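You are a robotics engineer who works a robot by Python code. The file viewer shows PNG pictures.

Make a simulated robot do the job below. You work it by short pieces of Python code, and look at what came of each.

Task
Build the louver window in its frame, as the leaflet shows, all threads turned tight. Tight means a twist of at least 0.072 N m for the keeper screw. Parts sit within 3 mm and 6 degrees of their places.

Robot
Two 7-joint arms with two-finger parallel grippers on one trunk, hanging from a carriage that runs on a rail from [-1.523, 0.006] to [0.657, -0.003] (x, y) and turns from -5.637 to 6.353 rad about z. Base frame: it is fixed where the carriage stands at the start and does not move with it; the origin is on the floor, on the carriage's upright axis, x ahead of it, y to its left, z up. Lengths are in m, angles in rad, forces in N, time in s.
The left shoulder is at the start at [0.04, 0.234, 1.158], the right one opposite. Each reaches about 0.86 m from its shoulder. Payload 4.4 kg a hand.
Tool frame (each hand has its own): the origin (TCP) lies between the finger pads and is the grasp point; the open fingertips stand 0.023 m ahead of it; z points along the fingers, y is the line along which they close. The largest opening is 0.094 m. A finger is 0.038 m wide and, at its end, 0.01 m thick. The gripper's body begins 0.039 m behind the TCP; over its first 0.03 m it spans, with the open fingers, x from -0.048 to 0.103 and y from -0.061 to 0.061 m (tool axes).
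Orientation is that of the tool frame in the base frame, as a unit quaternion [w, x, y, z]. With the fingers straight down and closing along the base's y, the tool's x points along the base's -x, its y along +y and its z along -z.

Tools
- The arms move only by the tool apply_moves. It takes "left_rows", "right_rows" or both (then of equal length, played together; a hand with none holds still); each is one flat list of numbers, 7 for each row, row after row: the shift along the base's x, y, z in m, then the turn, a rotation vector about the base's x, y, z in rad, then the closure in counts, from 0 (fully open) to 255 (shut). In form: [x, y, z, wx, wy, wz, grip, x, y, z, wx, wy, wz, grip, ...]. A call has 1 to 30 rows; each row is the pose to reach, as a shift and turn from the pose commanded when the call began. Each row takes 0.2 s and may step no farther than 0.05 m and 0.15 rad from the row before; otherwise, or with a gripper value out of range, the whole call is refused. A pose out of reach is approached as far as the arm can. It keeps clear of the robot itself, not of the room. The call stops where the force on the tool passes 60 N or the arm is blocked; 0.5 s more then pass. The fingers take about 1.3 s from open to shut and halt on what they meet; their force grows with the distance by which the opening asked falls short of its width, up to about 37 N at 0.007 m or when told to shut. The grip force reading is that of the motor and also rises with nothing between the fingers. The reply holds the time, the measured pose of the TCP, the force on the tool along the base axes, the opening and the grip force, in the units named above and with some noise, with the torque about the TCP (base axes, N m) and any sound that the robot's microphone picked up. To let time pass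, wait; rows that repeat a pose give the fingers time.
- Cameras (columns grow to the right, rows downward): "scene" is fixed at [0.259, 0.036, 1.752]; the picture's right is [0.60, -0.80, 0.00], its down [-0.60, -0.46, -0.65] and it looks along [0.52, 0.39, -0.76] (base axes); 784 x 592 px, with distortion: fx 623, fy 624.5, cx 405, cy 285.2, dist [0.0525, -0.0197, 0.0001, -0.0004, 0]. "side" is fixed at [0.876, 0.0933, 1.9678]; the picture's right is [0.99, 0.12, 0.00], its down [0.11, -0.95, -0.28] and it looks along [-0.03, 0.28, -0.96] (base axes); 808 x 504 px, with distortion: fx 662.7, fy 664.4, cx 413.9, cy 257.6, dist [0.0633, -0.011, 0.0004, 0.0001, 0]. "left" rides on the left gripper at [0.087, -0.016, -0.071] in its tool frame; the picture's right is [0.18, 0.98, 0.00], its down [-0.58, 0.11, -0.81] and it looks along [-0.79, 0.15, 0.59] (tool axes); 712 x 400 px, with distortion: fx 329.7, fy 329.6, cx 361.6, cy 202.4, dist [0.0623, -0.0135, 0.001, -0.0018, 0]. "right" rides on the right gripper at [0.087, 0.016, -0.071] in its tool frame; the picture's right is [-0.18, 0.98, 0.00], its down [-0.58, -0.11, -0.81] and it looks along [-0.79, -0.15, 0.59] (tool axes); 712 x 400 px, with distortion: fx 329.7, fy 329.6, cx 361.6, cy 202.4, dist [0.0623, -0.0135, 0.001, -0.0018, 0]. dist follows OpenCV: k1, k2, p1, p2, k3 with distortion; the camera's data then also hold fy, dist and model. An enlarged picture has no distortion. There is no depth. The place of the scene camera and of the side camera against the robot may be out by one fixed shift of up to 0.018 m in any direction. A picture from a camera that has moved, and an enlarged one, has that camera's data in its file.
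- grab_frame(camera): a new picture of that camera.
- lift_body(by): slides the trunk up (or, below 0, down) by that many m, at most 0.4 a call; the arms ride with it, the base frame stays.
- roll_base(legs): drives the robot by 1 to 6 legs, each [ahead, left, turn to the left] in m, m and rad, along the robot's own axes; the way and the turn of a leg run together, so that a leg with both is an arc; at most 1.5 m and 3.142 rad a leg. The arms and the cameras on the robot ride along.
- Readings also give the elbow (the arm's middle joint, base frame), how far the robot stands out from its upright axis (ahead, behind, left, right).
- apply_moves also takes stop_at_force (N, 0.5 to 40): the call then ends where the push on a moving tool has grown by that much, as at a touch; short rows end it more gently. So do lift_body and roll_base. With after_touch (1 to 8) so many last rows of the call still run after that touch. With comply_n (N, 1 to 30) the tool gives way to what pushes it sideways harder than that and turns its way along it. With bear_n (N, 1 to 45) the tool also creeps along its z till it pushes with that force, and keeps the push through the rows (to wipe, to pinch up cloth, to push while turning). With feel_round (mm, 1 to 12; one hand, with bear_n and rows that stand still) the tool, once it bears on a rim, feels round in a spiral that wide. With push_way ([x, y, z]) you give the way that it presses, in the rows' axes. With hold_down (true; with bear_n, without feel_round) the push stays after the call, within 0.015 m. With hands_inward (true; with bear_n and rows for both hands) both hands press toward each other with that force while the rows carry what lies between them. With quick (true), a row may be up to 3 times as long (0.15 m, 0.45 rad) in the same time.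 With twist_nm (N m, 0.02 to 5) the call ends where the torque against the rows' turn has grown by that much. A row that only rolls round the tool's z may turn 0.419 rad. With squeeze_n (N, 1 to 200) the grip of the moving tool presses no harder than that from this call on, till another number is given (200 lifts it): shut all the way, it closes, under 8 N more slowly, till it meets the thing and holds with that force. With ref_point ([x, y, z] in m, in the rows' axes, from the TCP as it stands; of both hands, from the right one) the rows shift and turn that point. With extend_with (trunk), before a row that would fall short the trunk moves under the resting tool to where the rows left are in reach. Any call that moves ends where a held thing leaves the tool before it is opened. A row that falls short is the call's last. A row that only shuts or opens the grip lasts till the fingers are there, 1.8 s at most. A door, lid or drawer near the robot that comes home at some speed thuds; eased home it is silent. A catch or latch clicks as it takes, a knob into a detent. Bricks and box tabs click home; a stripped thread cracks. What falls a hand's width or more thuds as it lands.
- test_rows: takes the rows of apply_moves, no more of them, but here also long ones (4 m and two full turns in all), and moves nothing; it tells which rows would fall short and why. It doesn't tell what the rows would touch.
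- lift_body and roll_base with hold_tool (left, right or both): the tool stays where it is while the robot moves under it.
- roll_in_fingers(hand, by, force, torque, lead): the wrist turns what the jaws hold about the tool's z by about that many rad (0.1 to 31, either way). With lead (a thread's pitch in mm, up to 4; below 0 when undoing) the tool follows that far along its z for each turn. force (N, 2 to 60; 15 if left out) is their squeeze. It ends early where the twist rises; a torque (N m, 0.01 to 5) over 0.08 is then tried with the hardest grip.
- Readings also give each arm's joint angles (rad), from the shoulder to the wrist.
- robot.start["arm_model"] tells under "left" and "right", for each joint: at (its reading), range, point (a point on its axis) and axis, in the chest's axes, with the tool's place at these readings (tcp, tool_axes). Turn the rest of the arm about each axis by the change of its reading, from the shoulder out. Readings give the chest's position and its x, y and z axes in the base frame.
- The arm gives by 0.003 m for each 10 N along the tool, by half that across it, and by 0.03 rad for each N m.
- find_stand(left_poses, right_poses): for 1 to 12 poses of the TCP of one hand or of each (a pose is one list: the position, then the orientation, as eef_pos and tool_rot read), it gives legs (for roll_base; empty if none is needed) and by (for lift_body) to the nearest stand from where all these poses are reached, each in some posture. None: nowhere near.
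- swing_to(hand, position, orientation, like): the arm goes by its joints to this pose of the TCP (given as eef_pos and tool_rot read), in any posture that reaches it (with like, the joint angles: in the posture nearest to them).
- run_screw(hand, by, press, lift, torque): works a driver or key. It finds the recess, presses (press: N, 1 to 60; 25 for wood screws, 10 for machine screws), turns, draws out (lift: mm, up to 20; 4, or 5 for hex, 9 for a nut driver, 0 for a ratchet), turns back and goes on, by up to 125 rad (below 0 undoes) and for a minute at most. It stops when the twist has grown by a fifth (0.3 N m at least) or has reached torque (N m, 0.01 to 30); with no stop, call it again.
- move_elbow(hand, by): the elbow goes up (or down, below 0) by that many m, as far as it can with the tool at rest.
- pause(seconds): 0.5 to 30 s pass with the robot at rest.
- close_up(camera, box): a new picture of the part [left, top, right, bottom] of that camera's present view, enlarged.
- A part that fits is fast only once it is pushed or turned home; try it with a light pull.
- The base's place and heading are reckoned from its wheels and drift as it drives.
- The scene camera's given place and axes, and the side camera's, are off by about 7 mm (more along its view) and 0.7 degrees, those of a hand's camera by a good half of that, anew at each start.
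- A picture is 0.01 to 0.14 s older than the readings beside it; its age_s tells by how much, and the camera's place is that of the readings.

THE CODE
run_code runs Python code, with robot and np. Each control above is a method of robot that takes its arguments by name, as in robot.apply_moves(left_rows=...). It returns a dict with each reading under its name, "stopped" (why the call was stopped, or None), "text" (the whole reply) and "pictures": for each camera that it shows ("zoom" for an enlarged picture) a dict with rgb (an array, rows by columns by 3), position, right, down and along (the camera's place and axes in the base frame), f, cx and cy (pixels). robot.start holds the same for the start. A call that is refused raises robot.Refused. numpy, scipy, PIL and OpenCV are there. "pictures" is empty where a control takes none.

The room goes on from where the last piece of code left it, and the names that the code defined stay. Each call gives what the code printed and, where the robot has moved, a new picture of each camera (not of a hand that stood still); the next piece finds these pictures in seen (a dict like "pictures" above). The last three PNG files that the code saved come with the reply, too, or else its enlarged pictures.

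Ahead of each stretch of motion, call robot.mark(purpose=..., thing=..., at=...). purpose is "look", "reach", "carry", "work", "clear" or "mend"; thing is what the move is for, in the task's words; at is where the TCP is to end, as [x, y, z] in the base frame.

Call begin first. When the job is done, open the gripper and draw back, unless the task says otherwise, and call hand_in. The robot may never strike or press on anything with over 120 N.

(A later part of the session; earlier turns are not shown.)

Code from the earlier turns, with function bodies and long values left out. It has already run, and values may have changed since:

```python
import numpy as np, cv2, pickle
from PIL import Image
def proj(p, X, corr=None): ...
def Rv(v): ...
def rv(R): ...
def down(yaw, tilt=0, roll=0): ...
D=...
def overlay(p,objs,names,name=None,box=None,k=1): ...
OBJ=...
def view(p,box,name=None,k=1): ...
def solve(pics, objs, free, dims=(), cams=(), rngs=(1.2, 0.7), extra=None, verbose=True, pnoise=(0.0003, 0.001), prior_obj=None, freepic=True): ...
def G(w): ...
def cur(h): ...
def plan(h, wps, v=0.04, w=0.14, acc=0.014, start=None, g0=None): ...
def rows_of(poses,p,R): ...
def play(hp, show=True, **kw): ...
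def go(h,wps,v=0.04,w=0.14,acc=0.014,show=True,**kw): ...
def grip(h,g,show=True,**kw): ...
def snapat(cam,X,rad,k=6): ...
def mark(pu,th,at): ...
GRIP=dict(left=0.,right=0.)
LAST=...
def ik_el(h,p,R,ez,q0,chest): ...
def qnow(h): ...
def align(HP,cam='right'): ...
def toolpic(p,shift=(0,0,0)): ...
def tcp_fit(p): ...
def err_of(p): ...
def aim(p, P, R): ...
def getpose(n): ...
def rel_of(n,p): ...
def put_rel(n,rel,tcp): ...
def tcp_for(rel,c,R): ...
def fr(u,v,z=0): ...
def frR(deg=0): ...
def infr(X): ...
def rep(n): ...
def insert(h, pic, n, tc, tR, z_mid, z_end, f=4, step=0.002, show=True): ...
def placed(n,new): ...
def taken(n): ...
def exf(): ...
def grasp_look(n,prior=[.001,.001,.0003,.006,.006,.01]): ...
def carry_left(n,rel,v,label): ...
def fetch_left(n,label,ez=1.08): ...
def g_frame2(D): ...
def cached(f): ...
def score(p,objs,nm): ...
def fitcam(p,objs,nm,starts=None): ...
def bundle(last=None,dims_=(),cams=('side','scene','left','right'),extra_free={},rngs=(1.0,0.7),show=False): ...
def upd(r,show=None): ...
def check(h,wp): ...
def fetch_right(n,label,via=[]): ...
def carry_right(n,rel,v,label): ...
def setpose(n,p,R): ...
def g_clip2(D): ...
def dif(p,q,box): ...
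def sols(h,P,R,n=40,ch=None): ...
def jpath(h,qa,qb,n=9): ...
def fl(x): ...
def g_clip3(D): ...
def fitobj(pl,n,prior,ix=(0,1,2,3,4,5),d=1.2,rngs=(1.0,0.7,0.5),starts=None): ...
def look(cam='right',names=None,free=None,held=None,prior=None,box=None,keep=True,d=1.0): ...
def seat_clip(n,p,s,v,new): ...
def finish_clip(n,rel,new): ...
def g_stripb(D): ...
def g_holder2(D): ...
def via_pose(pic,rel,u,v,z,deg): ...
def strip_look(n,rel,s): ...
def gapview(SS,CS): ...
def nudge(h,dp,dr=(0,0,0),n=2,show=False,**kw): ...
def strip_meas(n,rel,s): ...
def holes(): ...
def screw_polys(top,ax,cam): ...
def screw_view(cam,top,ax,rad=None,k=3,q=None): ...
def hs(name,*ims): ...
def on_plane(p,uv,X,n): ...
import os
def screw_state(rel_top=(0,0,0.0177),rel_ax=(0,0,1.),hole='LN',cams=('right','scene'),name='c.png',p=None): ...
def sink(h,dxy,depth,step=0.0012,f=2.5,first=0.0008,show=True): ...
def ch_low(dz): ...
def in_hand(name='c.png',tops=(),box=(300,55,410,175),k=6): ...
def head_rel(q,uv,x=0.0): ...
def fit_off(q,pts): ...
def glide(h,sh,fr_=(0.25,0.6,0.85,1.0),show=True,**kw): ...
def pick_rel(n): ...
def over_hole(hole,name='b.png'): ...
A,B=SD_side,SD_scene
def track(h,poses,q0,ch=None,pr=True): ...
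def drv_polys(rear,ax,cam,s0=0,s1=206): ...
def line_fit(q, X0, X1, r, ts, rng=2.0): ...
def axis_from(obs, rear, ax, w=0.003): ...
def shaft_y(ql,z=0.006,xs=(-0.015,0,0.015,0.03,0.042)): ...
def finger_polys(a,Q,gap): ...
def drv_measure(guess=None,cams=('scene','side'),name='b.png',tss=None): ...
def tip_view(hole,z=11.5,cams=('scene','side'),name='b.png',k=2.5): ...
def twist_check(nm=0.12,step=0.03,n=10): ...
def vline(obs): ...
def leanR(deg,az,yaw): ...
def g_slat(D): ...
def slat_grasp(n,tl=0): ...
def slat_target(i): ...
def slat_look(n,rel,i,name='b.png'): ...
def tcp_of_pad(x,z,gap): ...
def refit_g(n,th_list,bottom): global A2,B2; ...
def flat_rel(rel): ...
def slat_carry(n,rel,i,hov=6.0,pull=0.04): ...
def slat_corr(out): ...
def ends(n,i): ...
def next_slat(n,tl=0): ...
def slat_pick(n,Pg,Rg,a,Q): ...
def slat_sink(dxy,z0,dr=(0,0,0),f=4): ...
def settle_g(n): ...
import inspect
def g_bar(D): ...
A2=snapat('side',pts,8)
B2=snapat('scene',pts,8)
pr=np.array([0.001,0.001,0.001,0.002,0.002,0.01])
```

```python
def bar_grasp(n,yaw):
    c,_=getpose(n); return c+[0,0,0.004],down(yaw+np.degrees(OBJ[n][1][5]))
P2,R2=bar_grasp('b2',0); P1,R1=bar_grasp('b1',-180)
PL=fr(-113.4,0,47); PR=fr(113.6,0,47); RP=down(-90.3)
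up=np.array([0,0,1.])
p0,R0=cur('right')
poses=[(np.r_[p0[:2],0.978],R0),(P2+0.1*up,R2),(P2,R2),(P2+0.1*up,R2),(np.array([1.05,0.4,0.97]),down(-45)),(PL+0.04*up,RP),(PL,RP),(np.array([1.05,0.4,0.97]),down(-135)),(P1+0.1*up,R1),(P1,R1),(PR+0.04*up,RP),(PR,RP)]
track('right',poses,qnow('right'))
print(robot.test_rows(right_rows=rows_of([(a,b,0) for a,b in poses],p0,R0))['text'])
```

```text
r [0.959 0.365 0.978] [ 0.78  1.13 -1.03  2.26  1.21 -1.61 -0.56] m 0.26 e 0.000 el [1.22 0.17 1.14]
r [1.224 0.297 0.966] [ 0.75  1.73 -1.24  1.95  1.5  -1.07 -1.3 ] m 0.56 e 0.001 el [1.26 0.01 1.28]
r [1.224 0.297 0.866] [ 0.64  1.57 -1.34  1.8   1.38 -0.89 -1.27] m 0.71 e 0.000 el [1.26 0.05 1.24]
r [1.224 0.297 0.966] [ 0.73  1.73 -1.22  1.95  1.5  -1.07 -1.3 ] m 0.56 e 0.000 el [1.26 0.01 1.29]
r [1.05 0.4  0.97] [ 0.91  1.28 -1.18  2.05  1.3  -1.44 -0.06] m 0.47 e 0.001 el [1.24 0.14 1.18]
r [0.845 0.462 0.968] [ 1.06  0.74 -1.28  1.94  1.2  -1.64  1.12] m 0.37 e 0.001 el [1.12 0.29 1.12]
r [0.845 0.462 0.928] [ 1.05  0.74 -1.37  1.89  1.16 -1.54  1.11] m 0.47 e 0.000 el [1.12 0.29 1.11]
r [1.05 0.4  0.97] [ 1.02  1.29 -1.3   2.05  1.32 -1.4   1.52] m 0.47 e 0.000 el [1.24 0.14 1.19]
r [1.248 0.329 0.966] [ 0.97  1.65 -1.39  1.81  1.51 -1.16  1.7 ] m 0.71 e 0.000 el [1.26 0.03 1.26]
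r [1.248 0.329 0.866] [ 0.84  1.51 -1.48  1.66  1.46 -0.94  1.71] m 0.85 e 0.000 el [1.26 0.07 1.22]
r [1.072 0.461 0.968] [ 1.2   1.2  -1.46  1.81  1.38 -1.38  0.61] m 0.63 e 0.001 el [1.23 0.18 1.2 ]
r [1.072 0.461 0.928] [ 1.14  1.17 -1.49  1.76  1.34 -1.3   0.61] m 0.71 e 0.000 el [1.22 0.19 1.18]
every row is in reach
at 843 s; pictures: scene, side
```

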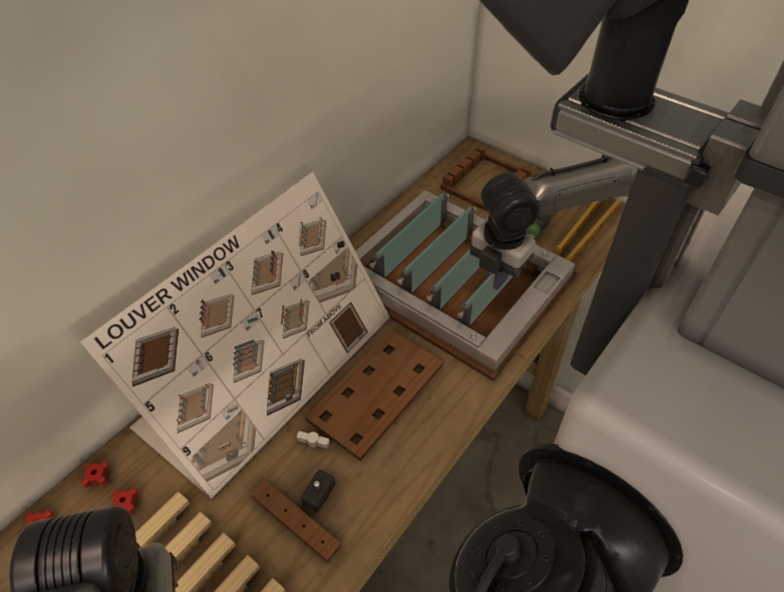

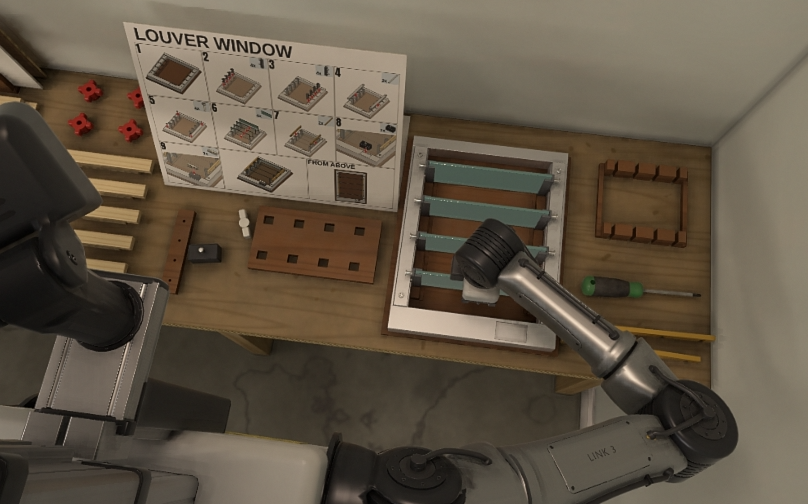

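```python
p0,R0=cur('right'); Hh=P2+[0,0,0.036]
wp=[(np.r_[p0[:2],0.974],None,None,0.02,0.025),(np.r_[Hh[:2]+[-0.03,0.005],0.966],R2,G(0.02),0.04),(Hh+[0,0,0.012],R2,G(0.02),0.01),(Hh,R2,G(0.02),0,0.012)]
ps=plan('right',wp); print(np.array([a for a,b,g in ps]).round(3))
check('right',wp)
mark('clear','glass slat',wp[0][0]); grip('right',G(0.018),show=False)
mark('reach','link bar',P2); go('right',wp)
p=look('right'); a,Q=tcp_fit(p); print('to go',((P2-a)*1e3).round(1),(rv(R2@Q.T)*1e3).round(1))
overlay(p,OBJ,p['names'],'c.png',None,0.8)
```

```text
[[0.959 0.365 0.928]
 [0.959 0.365 0.949]
 [0.966 0.363 0.97 ]
 [0.996 0.355 0.973]
 [1.032 0.345 0.972]
 [1.068 0.335 0.97 ]
 [1.105 0.326 0.969]
 [1.141 0.316 0.968]
 [1.177 0.306 0.964]
 [1.206 0.299 0.944]
 [1.219 0.297 0.923]
 [1.224 0.297 0.91 ]
 [1.224 0.297 0.902]]
R t 846.6 p [1.2229 0.2961 0.9029] yaw -1.60 z [ 0.002 -0.004 -1.   ] F [-0.3, -0.3, 0.6] M [-0.01, 0.0, -0.02] gap 0.0196 gf 0.1 q [ 0.42  1.64 -1.07  1.87  1.42 -0.94 -1.26] el [1.26 0.04 1.26]
score 16 14 [] tcp err mm [-0.1  0.1 -1.5] [-0.2  0.1 -0.2]
to go [  1.1   0.3 -35.5] [4.2 1.9 2.4]
at 847 s; pictures: scene, right, side, c.png
```

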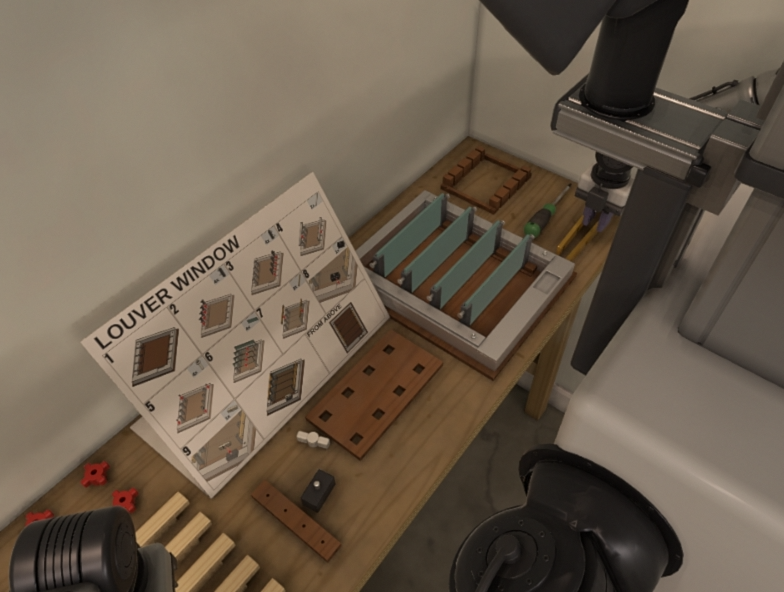

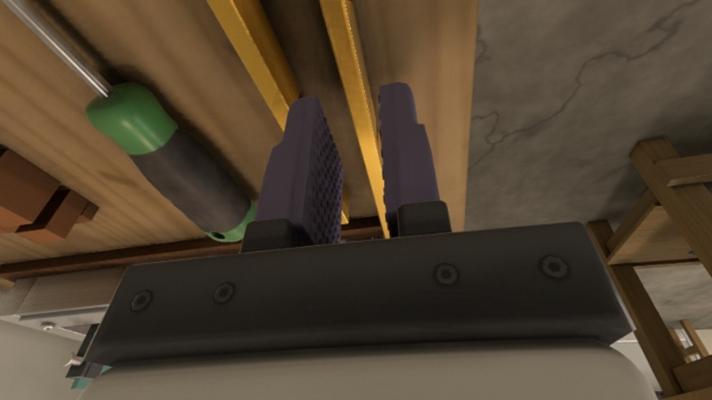

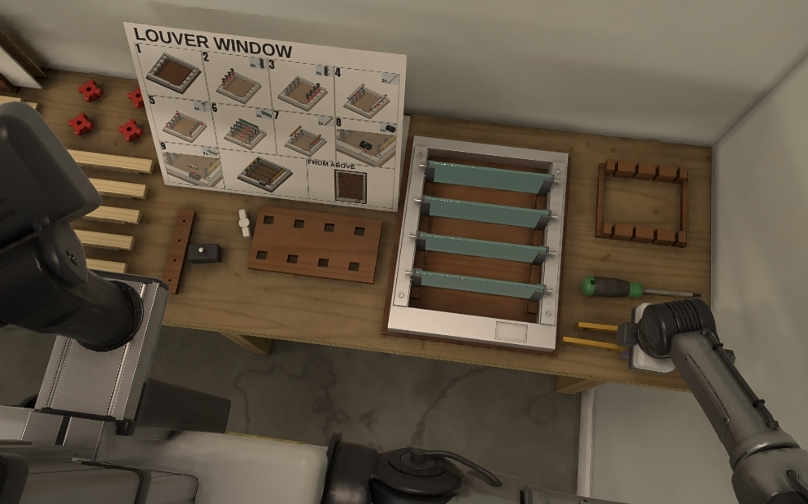

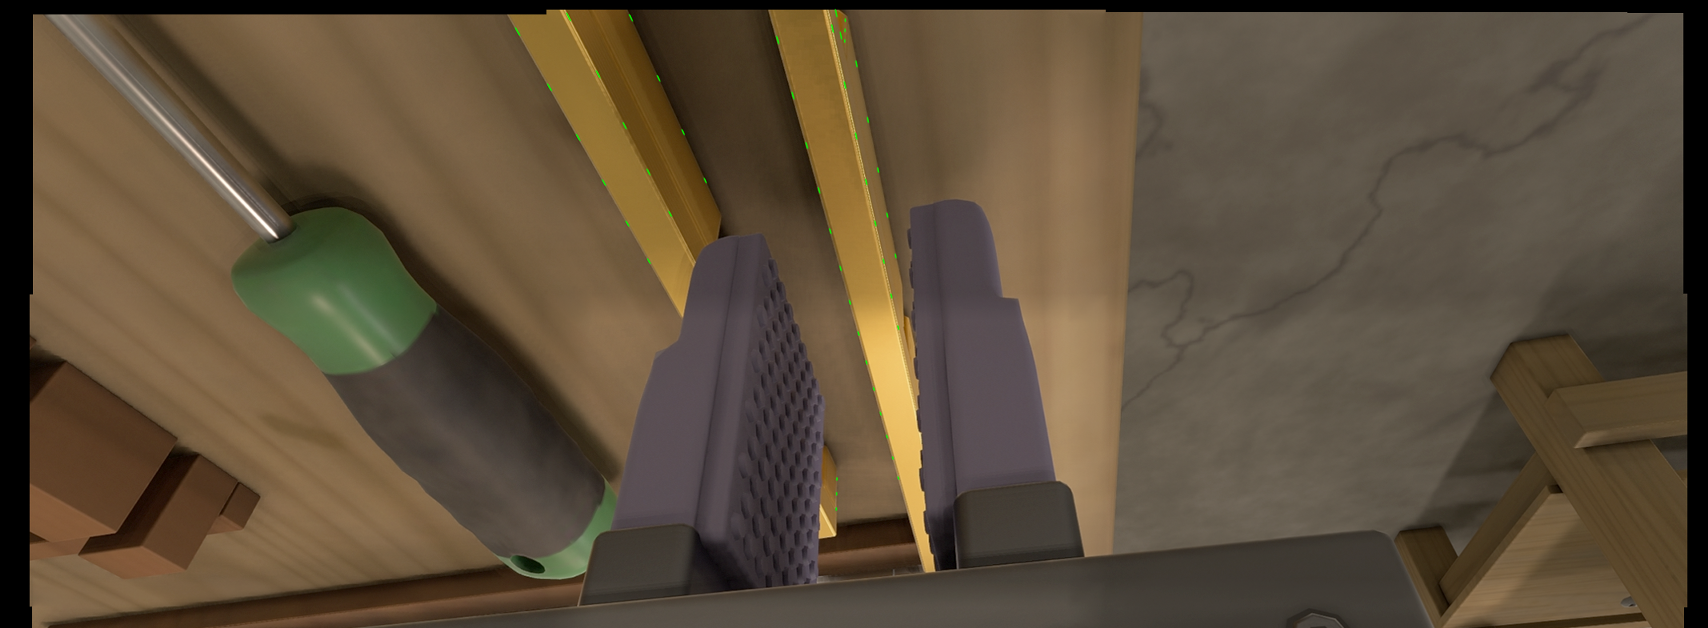

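```python
FP=np.array([fr(u,v,z) for u in(-140,140) for v in(-186,168) for z in(0,52)])
FA=snapat('side',FP,6); FB=snapat('scene',FP,6)
TH=set(OBJ)
for q in(FA,FB): q['there']=TH
CL=['L1','L2','L3','L4','R1','R2','R3','R4']
def pins():
    for n in CL:
        c,R=getpose(n); print(n,(infr(c+R@np.array([D['cx'],0,D['fz']])*1e-3)).round(2),(infr(c+R@np.array([D['fx'],0,D['fz']])*1e-3)).round(2),OBJ[n][1][3:].round(3))
for n in('g1','g2','g3','g4'):
    s=fitobj([FA,FB],n,[0.001,0.001,0.001,0.01,0.004,0.004],d=0.8); print(n,infr(getpose(n)[0]).round(2),OBJ[n][1][3:].round(3),np.round(s[:2],1))
for n in CL:
    s=fitobj([FA,FB],n,[0.0006,0.0006,0.0003,0.008,0.008,0.01],d=0.6)
pins()
ims=[]
for q in(FA,FB):
    row=[]
    for n in CL:
        u=proj(q,getpose(n)[0]+getpose(n)[1]@[0.008,0,-0.008]); b=[u[0]-55,u[1]-55,u[0]+55,u[1]+55]; overlay(q,OBJ,[n],'t.png',b,4.2); row.append(np.array(Image.open('t.png'))[:460,:460])
    ims.append(np.vstack([np.hstack(row[:4]),np.hstack(row[4:])]))
os.remove('t.png'); Image.fromarray(ims[0]).save('a.png'); Image.fromarray(ims[1]).save('b.png')
```

```text
g1 [ 0.19 96.88 49.5 ] [-0.004 -0.002 -0.003] [126.4 125.5]
g2 [-0.04 32.18 49.58] [-0.004 -0.    -0.007] [127.4 127.4]
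g3 [  0.11 -32.18  49.89] [-0.004 -0.    -0.001] [129.8 129.7]
g4 [  0.8  -95.88  49.51] [-0.004 -0.    -0.005] [126.2 125.8]
L1 [-107.66  -95.7    32.22] [-119.63  -95.63   32.23] [-0.001  0.001  3.131]
L2 [-108.18  -32.12   32.14] [-120.16  -32.06   32.08] [ 0.004 -0.005  3.132]
L3 [-108.63   32.01   31.91] [-120.6    32.03   31.86] [ 0.004 -0.004  3.135]
L4 [-108.29   96.     32.16] [-120.26   95.95   32.16] [0.003 0.    3.141]
R1 [108.71 -96.21  32.44] [120.68 -96.13  32.48] [ 0.001 -0.003  0.002]
R2 [108.56 -31.8   32.37] [120.53 -31.71  32.38] [ 0.001 -0.001  0.002]
R3 [108.65  32.12  32.4 ] [120.62  32.19  32.42] [ 0.001 -0.002  0.   ]
R4 [108.48  96.53  32.39] [120.45  96.62  32.41] [ 0.002 -0.001  0.002]
at 847 s; pictures: a.png, b.png
```

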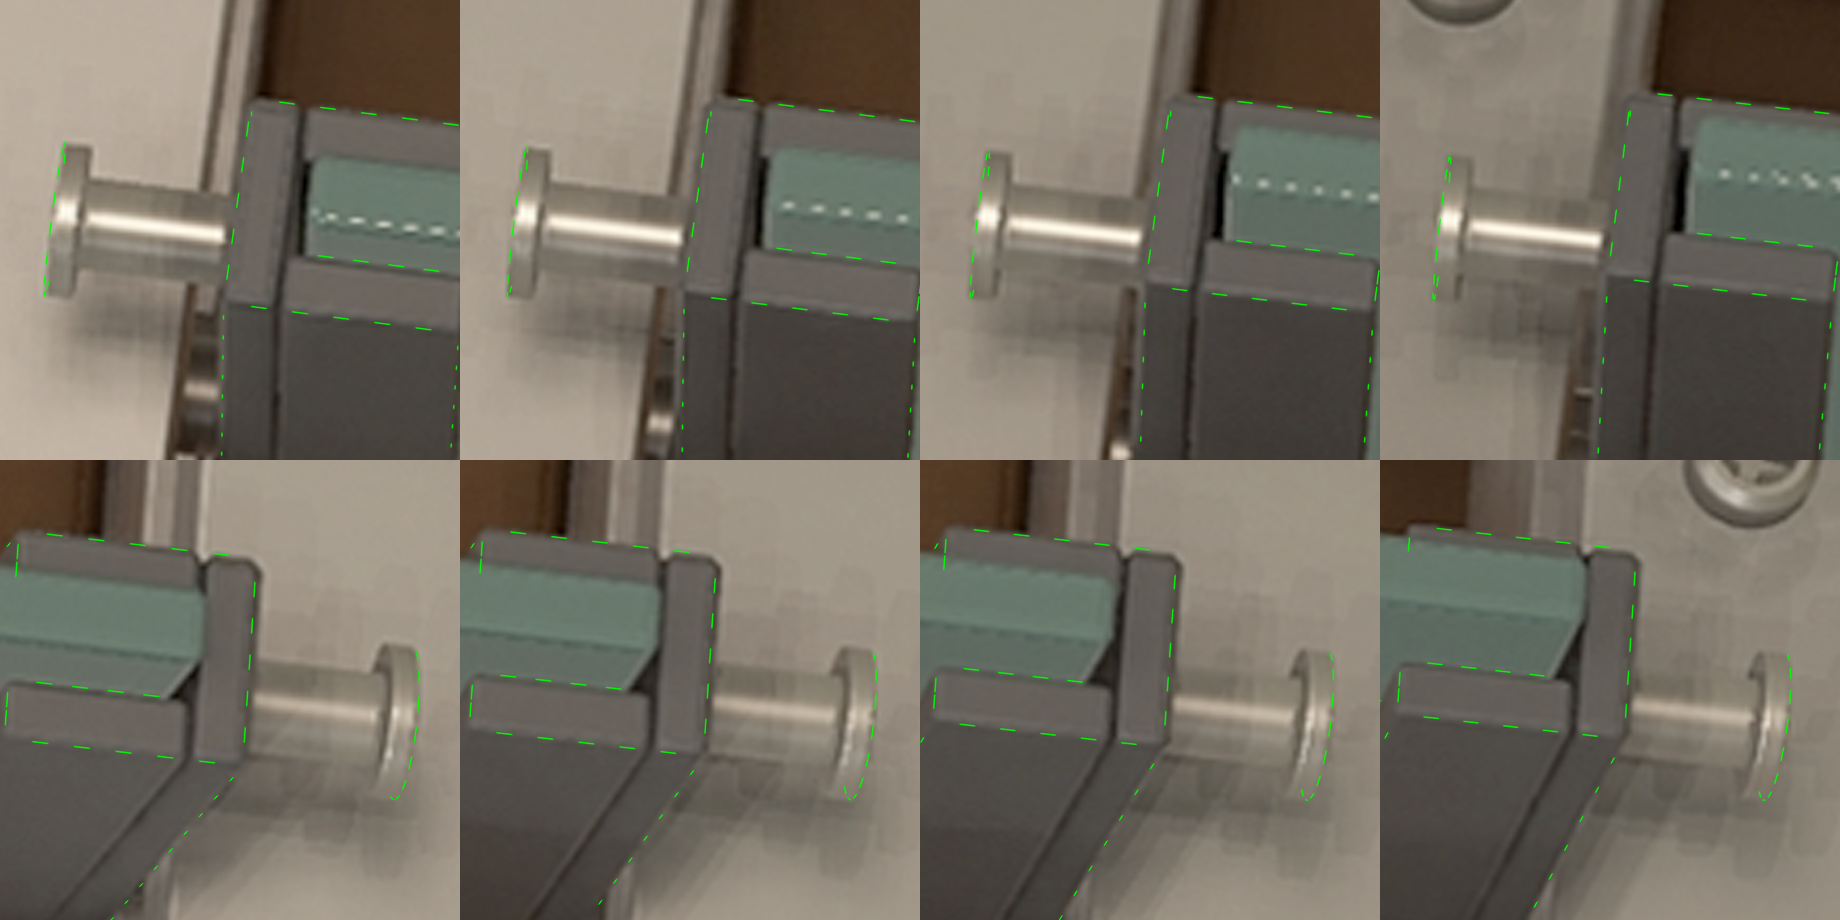

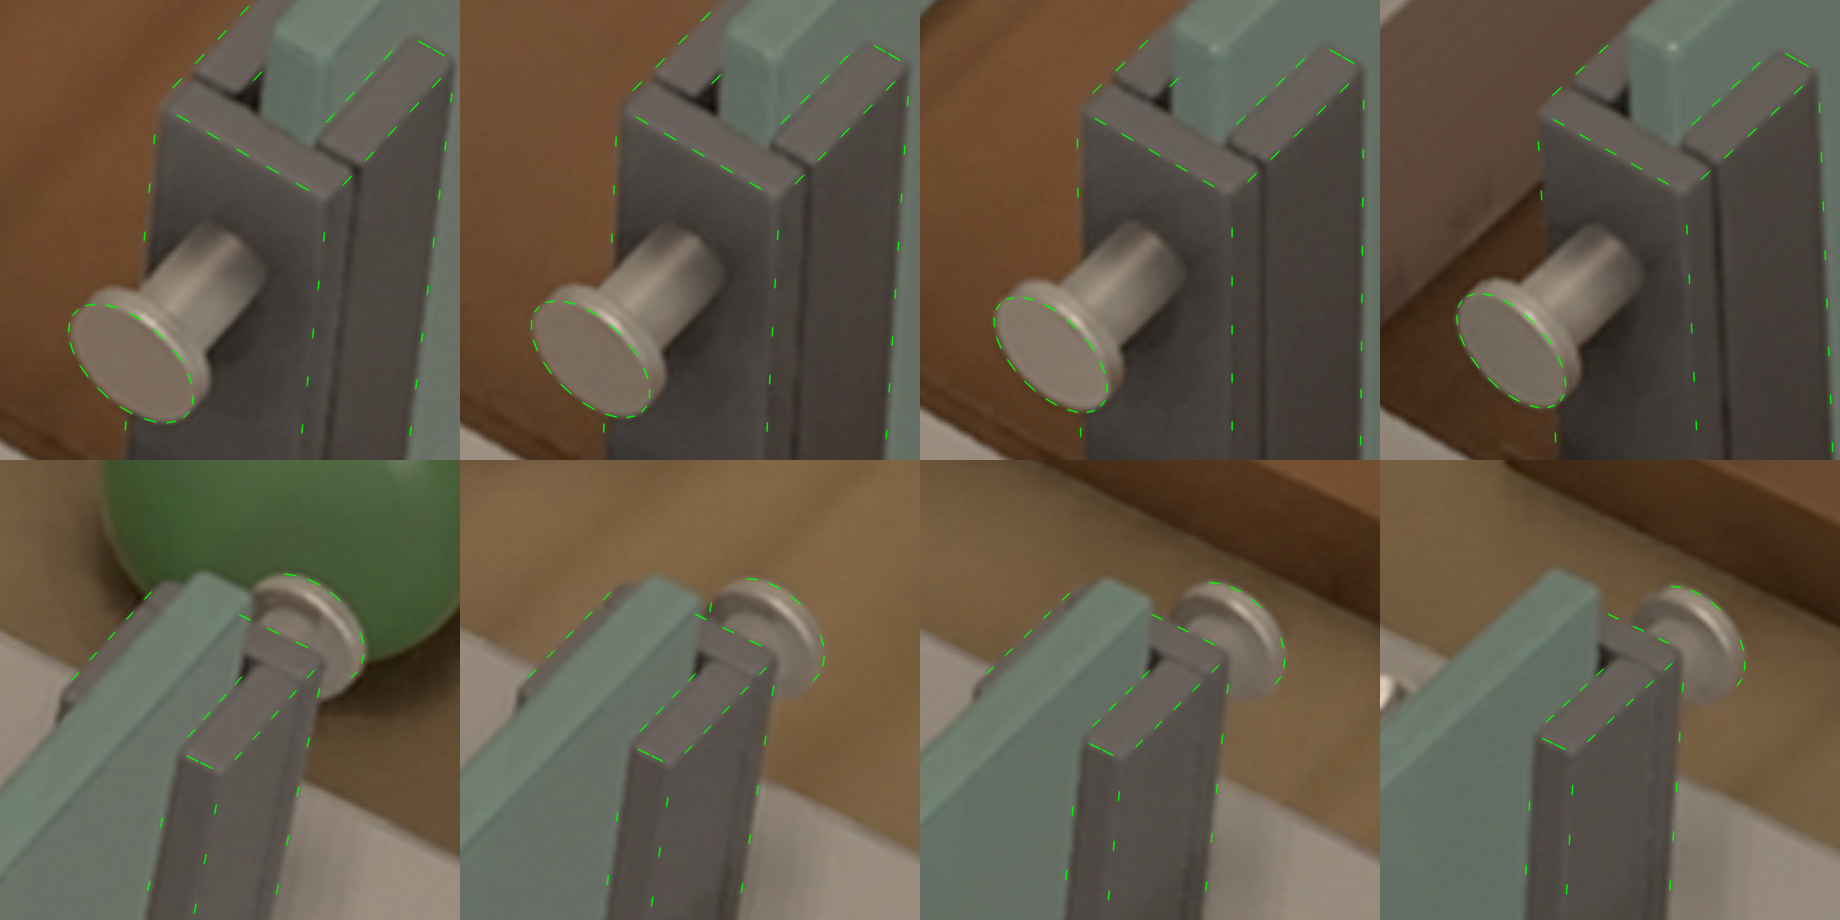

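```python
def bar_pick(n,Pg,Rg,a,Q):
    sh=Pg-a; dr=rv(Rg@Q.T); rows=[]
    for t in(0.15,0.42,0.7,0.9,1.0): k=min(1,t*1.6); rows+=[float(sh[0]*k),float(sh[1]*k),float(sh[2]*t),*[float(x) for x in dr*k],float(GRIP['right'])]
    r=upd(robot.apply_moves(right_rows=rows),'right'); assert not r['stopped']
    p=look('right'); rel=rel_of(n,p); print('rel',(rel[0]*1e3).round(1),rel[1].round(3))
    assert abs(rel[0][1])<0.002
    grip('right',255,squeeze_n=200)
    assert 0.005<LAST['right_finger_gap']<0.009
    return flat_rel(rel)
relB=bar_pick('b2',P2+[0,0,0.0005],R2,a,Q)
p=look('right',held=('b2',relB)); overlay(p,OBJ,['b1','b2'],'c.png',None,0.8)
```

```text
R t 847.9 p [1.2234 0.2965 0.867 ] yaw -1.60 z [ 0.002 -0.004 -1.   ] F [0.6, 0.3, 0.6] M [-0.01, -0.01, 0.03] gap 0.0196 gf 0.1 q [ 0.39  1.57 -1.09  1.81  1.38 -0.9  -1.26] el [1.26 0.05 1.24]
score 16 15 [] tcp err mm [ 0.   0.6 -0.9] [ 1.   1.3 -1. ]
rel [0.6 0.5 4.2] [[ 1.    -0.003  0.001]
 [-0.003 -1.     0.003]
 [ 0.001 -0.003 -1.   ]]
R t 848.6 p [1.2236 0.2963 0.867 ] yaw -1.60 z [-0.002  0.002 -1.   ] F [0.2, 0.4, -0.3] M [-0.01, -0.04, -0.01] gap 0.0079 gf 37.2 q [ 0.39  1.58 -1.09  1.81  1.39 -0.89 -1.27] el [1.26 0.05 1.24]
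  stopped: None {'right_mean force': [-0.03, 0.03, -0.11]}
score 8 2 [] tcp err mm [ 1.5  0.6 -1. ] [ 0.3  0.4 -1.7]
at 849 s; pictures: scene, right, side, c.png
```

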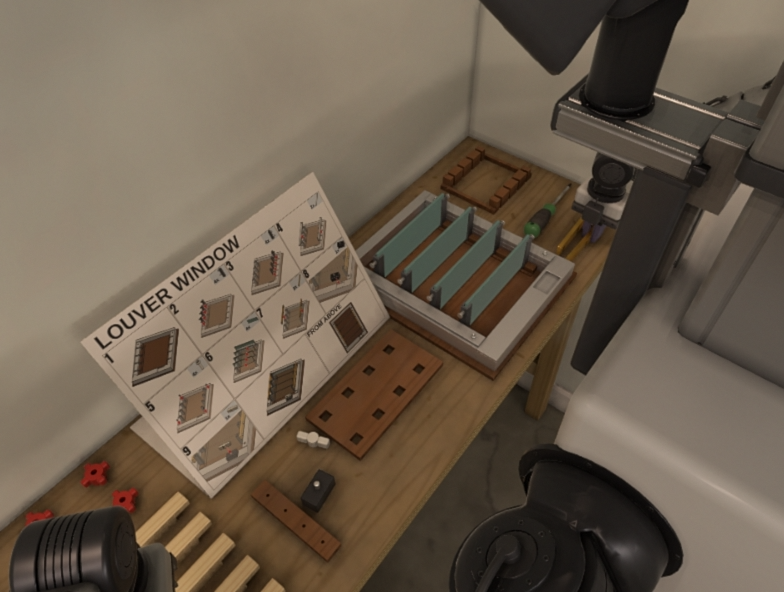

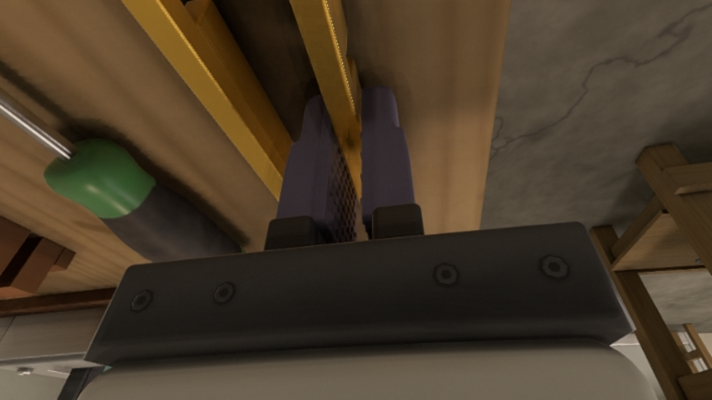

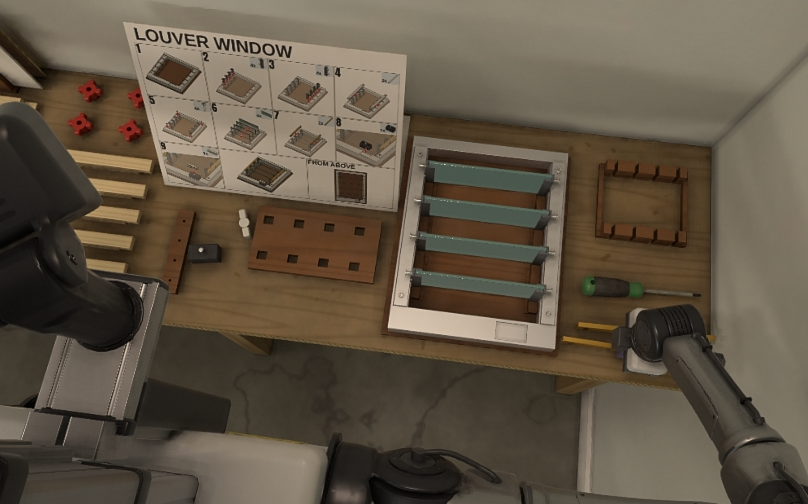

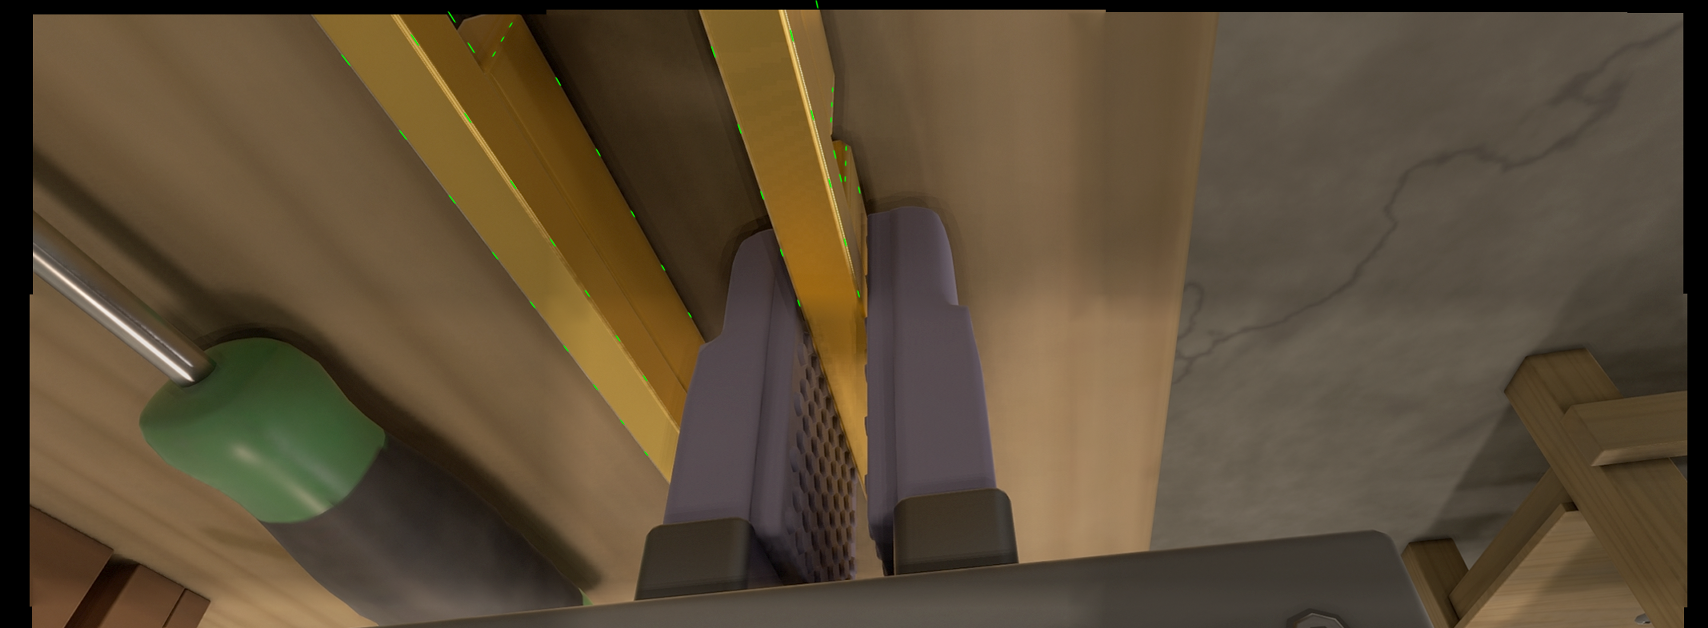

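```python
def bar_target(S):
    G_=np.array([getpose(S+str(i))[0]+getpose(S+str(i))[1]@np.array([D['cx']+5,0,D['fz']])*1e-3 for i in(1,2,3,4)])
    c=G_.mean(0); k=np.polyfit(G_[:,1]-c[1],G_[:,0]-c[0],1)[0]
    return c+[0,0,0.011],Rv([0,0,-np.pi/2-np.arctan(k)]),G_
def bar_carry(n,rel,S,via,hov=3.5):
    c,Rt,_=bar_target(S); top=c+[0,0,(22+hov)*1e-3]
    if rel[1][0,0]<0: Rt=Rt@Rv([0,0,np.pi])
    P,R=tcp_for(rel,top,Rt); p0,R0=cur('right'); zc=0.976
    wp=via(p0,R0,zc)+[(np.r_[P[:2],zc],R,None,0.012),(P,R,None,0,0.008)]
    ps=plan('right',wp,v=0.034,acc=0.008); check('right',wp)
    C=np.array([[a+Q@(rel[0]+rel[1]@np.array([sx*D['bl'],0,-D['bh']])*1e-3) for sx in(-1,1)] for a,Q,g in ps])
    for c_,(a,Q,g) in zip(C,ps): print(c_.round(3).ravel(),round(np.degrees(np.arctan2(Q[1,0],Q[0,0]))))
    return ps,P,R,C
ps,P,R,C=bar_carry('b2',relB,'L',lambda p0,R0,zc:[(p0+[0,0,0.02],None,None,0.005,0.008),(np.r_[p0[:2]+[-0.002,0.002],zc],None,None,0.025),(np.array([1.12,0.36,zc]),down(-30),None,0.04),(np.array([0.93,0.452,zc]),down(-88),None,0.04)])
assert C[...,0].max()<1.345
mark('carry','link bar',P-[0,0,0.0255]); r=play({'right':ps}); assert not r['stopped']
```

```text
[1.112 0.299 0.848 1.336 0.293 0.847] -2
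[1.112 0.299 0.855 1.336 0.293 0.855] -2
[1.112 0.3   0.864 1.336 0.293 0.863] -2
[1.112 0.3   0.877 1.335 0.294 0.877] -2
[1.111 0.3   0.899 1.335 0.294 0.899] -2
[1.111 0.301 0.928 1.334 0.295 0.927] -2
[1.097 0.317 0.949 1.319 0.296 0.949] -5
[1.072 0.349 0.95  1.289 0.298 0.95 ] -13
[1.048 0.381 0.95  1.257 0.3   0.95 ] -21
[1.026 0.411 0.95  1.221 0.303 0.95 ] -29
[1.008 0.438 0.95  1.187 0.303 0.95 ] -37
[0.993 0.462 0.95  1.151 0.304 0.95 ] -45
[0.978 0.484 0.95  1.114 0.307 0.95 ] -53
[0.965 0.506 0.95  1.074 0.311 0.95 ] -61
[0.953 0.525 0.95  1.035 0.317 0.95 ] -69
[0.942 0.542 0.95  0.994 0.324 0.95 ] -76
[0.931 0.555 0.95  0.953 0.333 0.95 ] -84
[0.909 0.564 0.95  0.915 0.341 0.95 ] -88
[0.882 0.569 0.95  0.886 0.345 0.95 ] -89
[0.862 0.572 0.95  0.863 0.348 0.95 ] -90
[0.85  0.573 0.948 0.85  0.35  0.948] -90
[0.846 0.574 0.942 0.845 0.35  0.942] -90
[0.846 0.574 0.934 0.845 0.35  0.934] -90
[0.846 0.574 0.928 0.845 0.35  0.928] -90
R t 853.8 p [0.8437 0.4645 0.9532] yaw -89.68 z [ 0.001 -0.001 -1.   ] F [0.5, -0.1, -1.0] M [0.02, 0.01, 0.01] gap 0.0079 gf 36.5 q [ 0.9   0.69 -1.1   1.92  1.1  -1.74  1.04] el [1.11 0.28 1.08]
at 854 s; pictures: scene, right, side
```

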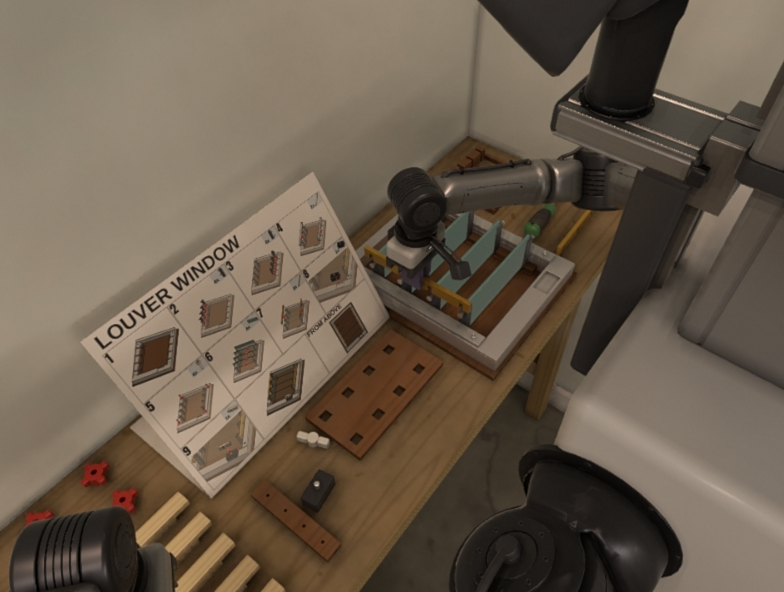

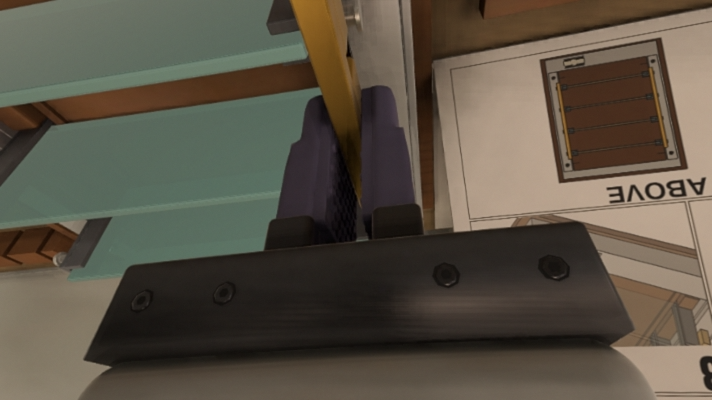

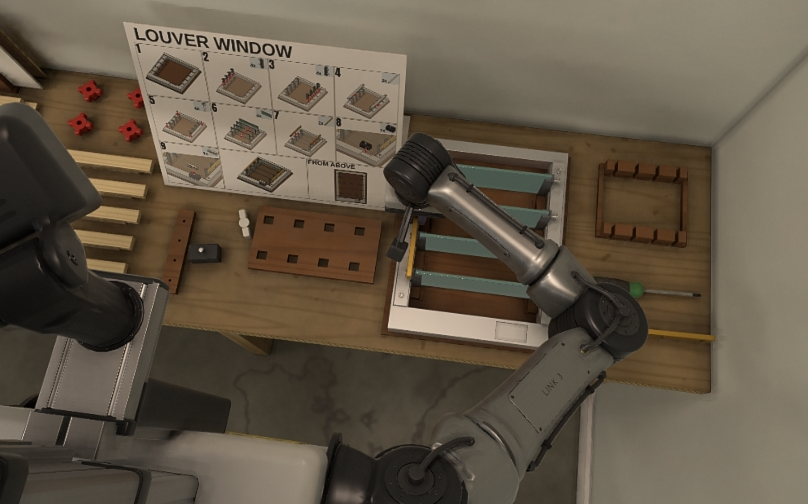

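```python
def bar_off(n,S):
    c,R=getpose(n); ct,Rt,G_=bar_target(S); sg=np.sign(R[1,0]); o=[]
    for i in range(4):
        e=c+R@np.array([sg*(i-1.5)*64,0,-8.0])*1e-3; o.append((e-G_[i]-[0,0,0.003])@frR()*1e3)
    return np.array(o)
def bar_look(n,rel,S,name='b.png'):
    p=look('right',held=(n,rel)); c0,R0=getpose(n); x0=OBJ[n][1].copy(); oh=bar_off(n,S)
    pts=np.array([c0+R0@np.array([sx*120,sy*15,z])*1e-3 for sx in(-1,1) for sy in(-1,1) for z in(5,-60)])
    qs=[snapat(c,pts,6) for c in('side','scene')]
    for q in qs: q['there']=set(OBJ)
    sc=fitobj(qs,n,[0.001,0.001,0.001,0.004,0.004,0.004],(0,1,2,3,4,5),d=0.7); print('fit',np.round(sc[:3],1),'moved',((OBJ[n][1]-x0)*1e3).round(1))
    o=bar_off(n,S); print('notch minus pin (u,v,z) | by hand'); print(np.hstack([o,oh]).round(2))
    ims=[]
    for q in qs:
        for cl in(S+'1',S+'4'):
            k,Rk=getpose(cl); u=proj(q,k+Rk@[0.012,0,0.002]); b=[u[0]-70,u[1]-80,u[0]+70,u[1]+70]; v=view(q,b,None,3.2); overlay(q,OBJ,[n,cl],'t.png',b,3.2); ims.append(np.vstack([np.array(Image.open('t.png')),v['rgb']]))
    hs(name,*ims); os.remove('t.png'); overlay(p,OBJ,[m for m in OBJ if m[0] in 'LRgfbk'],'c.png',None,0.8); return p,qs,o,oh
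p,qs,o,oh=bar_look('b2',relB,'L')
```

```text
score 69 39 [] tcp err mm [ 1.9 -0.7 -0.6] [-1.2  1.2 -1.9]
fit [82.2 77.5 76.6] moved [ 0.3  0.9 -0.9 -2.5 -1.6  1.3]
notch minus pin (u,v,z) | by hand
[[ 0.97  1.95 23.69  0.51  1.03 24.39]
 [ 0.85  2.38 23.52  0.47  1.45 24.38]
 [ 0.65  2.26 23.47  0.36  1.34 24.49]
 [-0.34  2.3  22.92 -0.55  1.37 24.1 ]]
at 854 s; pictures: b.png, c.png
```

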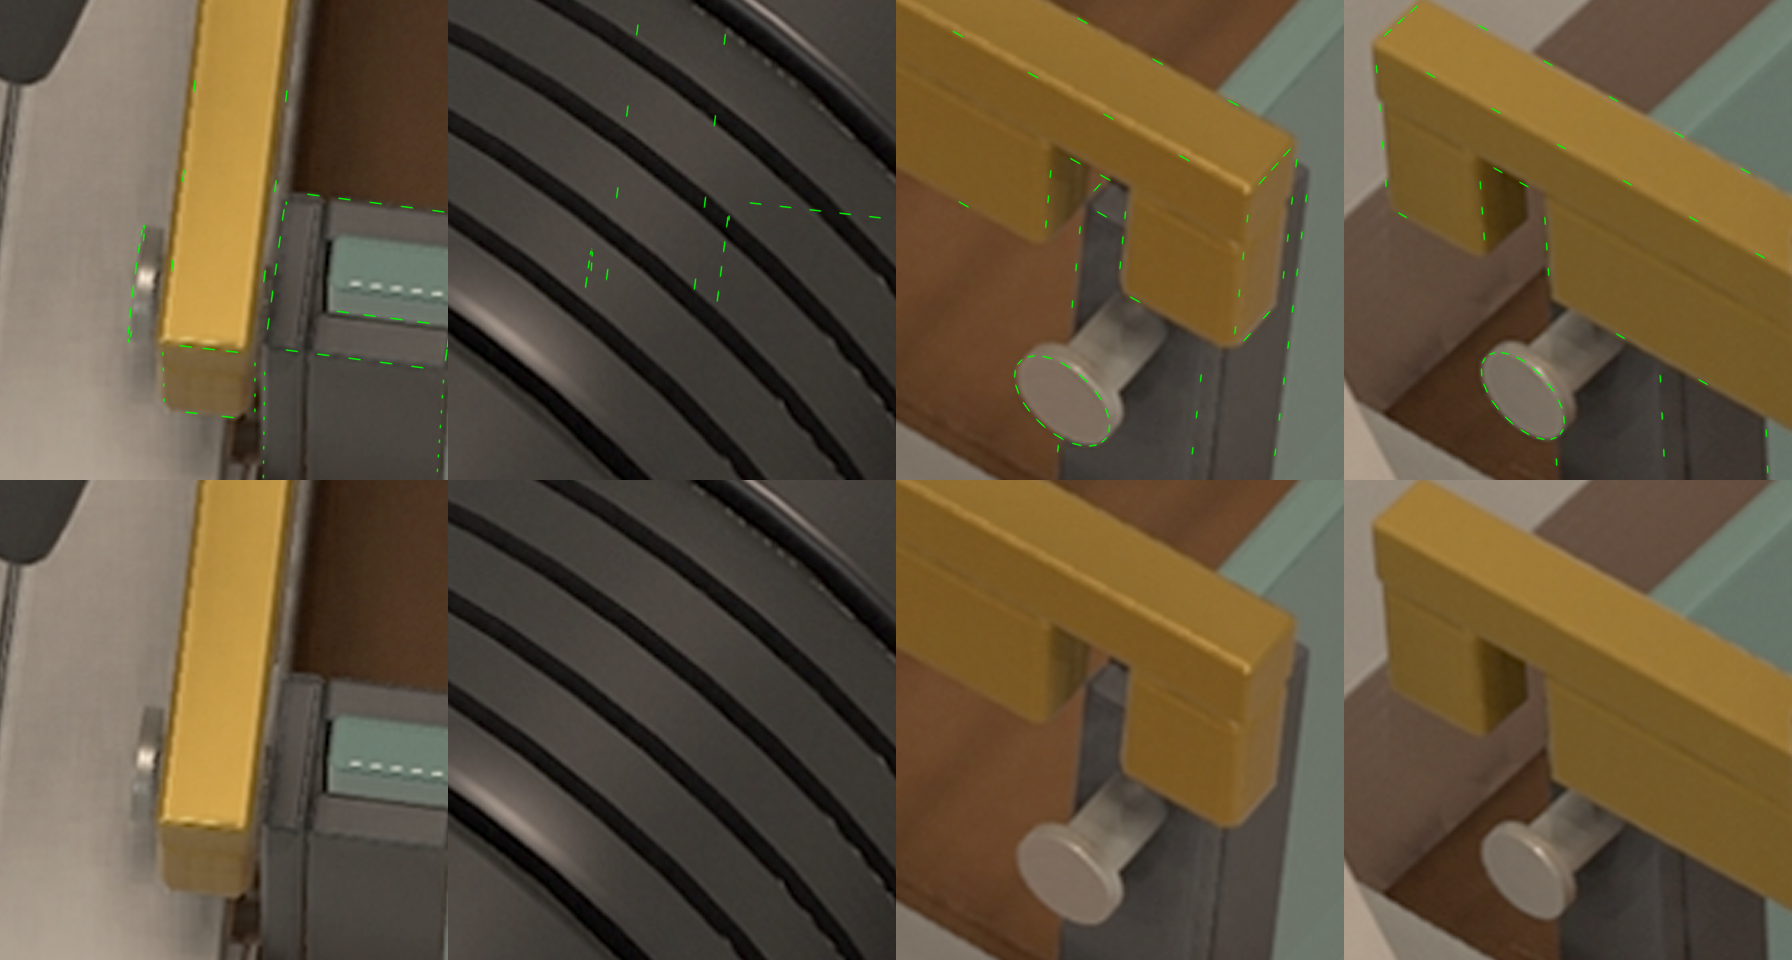

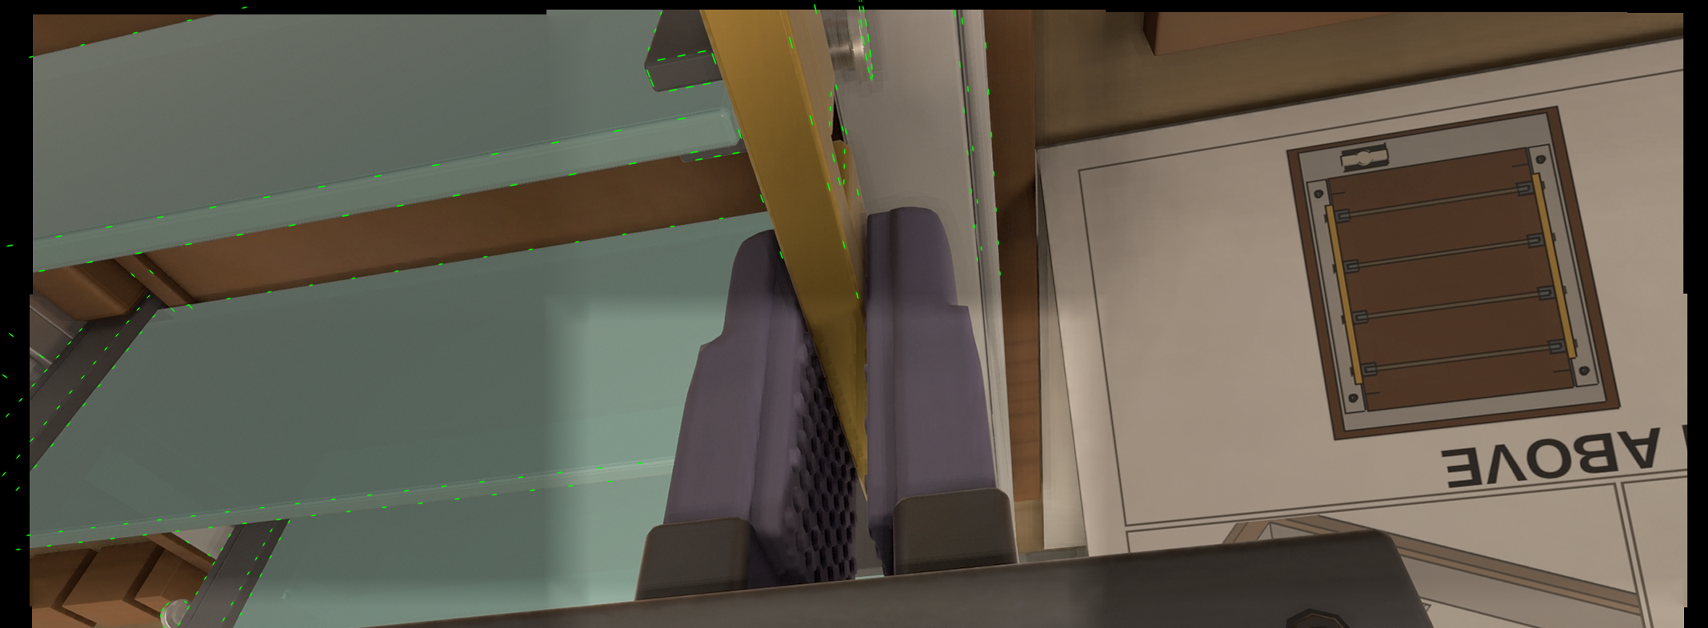

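```python
def bar_corr(o):
    v=(np.arange(4)-1.5)*64; k=np.polyfit(v,o[:,0],1)[0]; kz=np.polyfit(v,o[:,2],1)[0]
    return frR()@np.array([-o[:,0].mean(),-o[:,1].mean(),0])*1e-3,np.array([-kz,0,k])
relB=flat_rel(rel_of('b2',p)); d,dr=bar_corr(o); print(d,dr)
nudge('right',[d[0]+0.0001,d[1]+0.0001,0],dr*0.85,n=1)
p,qs,o,oh=bar_look('b2',relB,'L'); print(bar_corr(o))
```

```text
[-0.0005 -0.0022  0.    ] [ 0.0037  0.     -0.0064]
score 79 57 [] tcp err mm [ 0.2  0.2 -1.5] [-0.8  0.9  0.7]
fit [80.4 80.2 79.9] moved [ 0.4 -0.  -0.1 -1.4 -1.   0.9]
notch minus pin (u,v,z) | by hand
[[-0.48 -0.22 24.28 -0.99 -0.21 24.23]
 [-0.03  0.21 24.05 -0.47  0.22 24.08]
 [ 0.35  0.09 23.94 -0.04  0.11 24.06]
 [-0.06  0.13 23.33 -0.39  0.15 23.53]]
(array([ 0.0001, -0.0001,  0.    ]), array([0.0046, 0.    , 0.0026]))
at 854 s; pictures: scene, side, b.png, c.png
```

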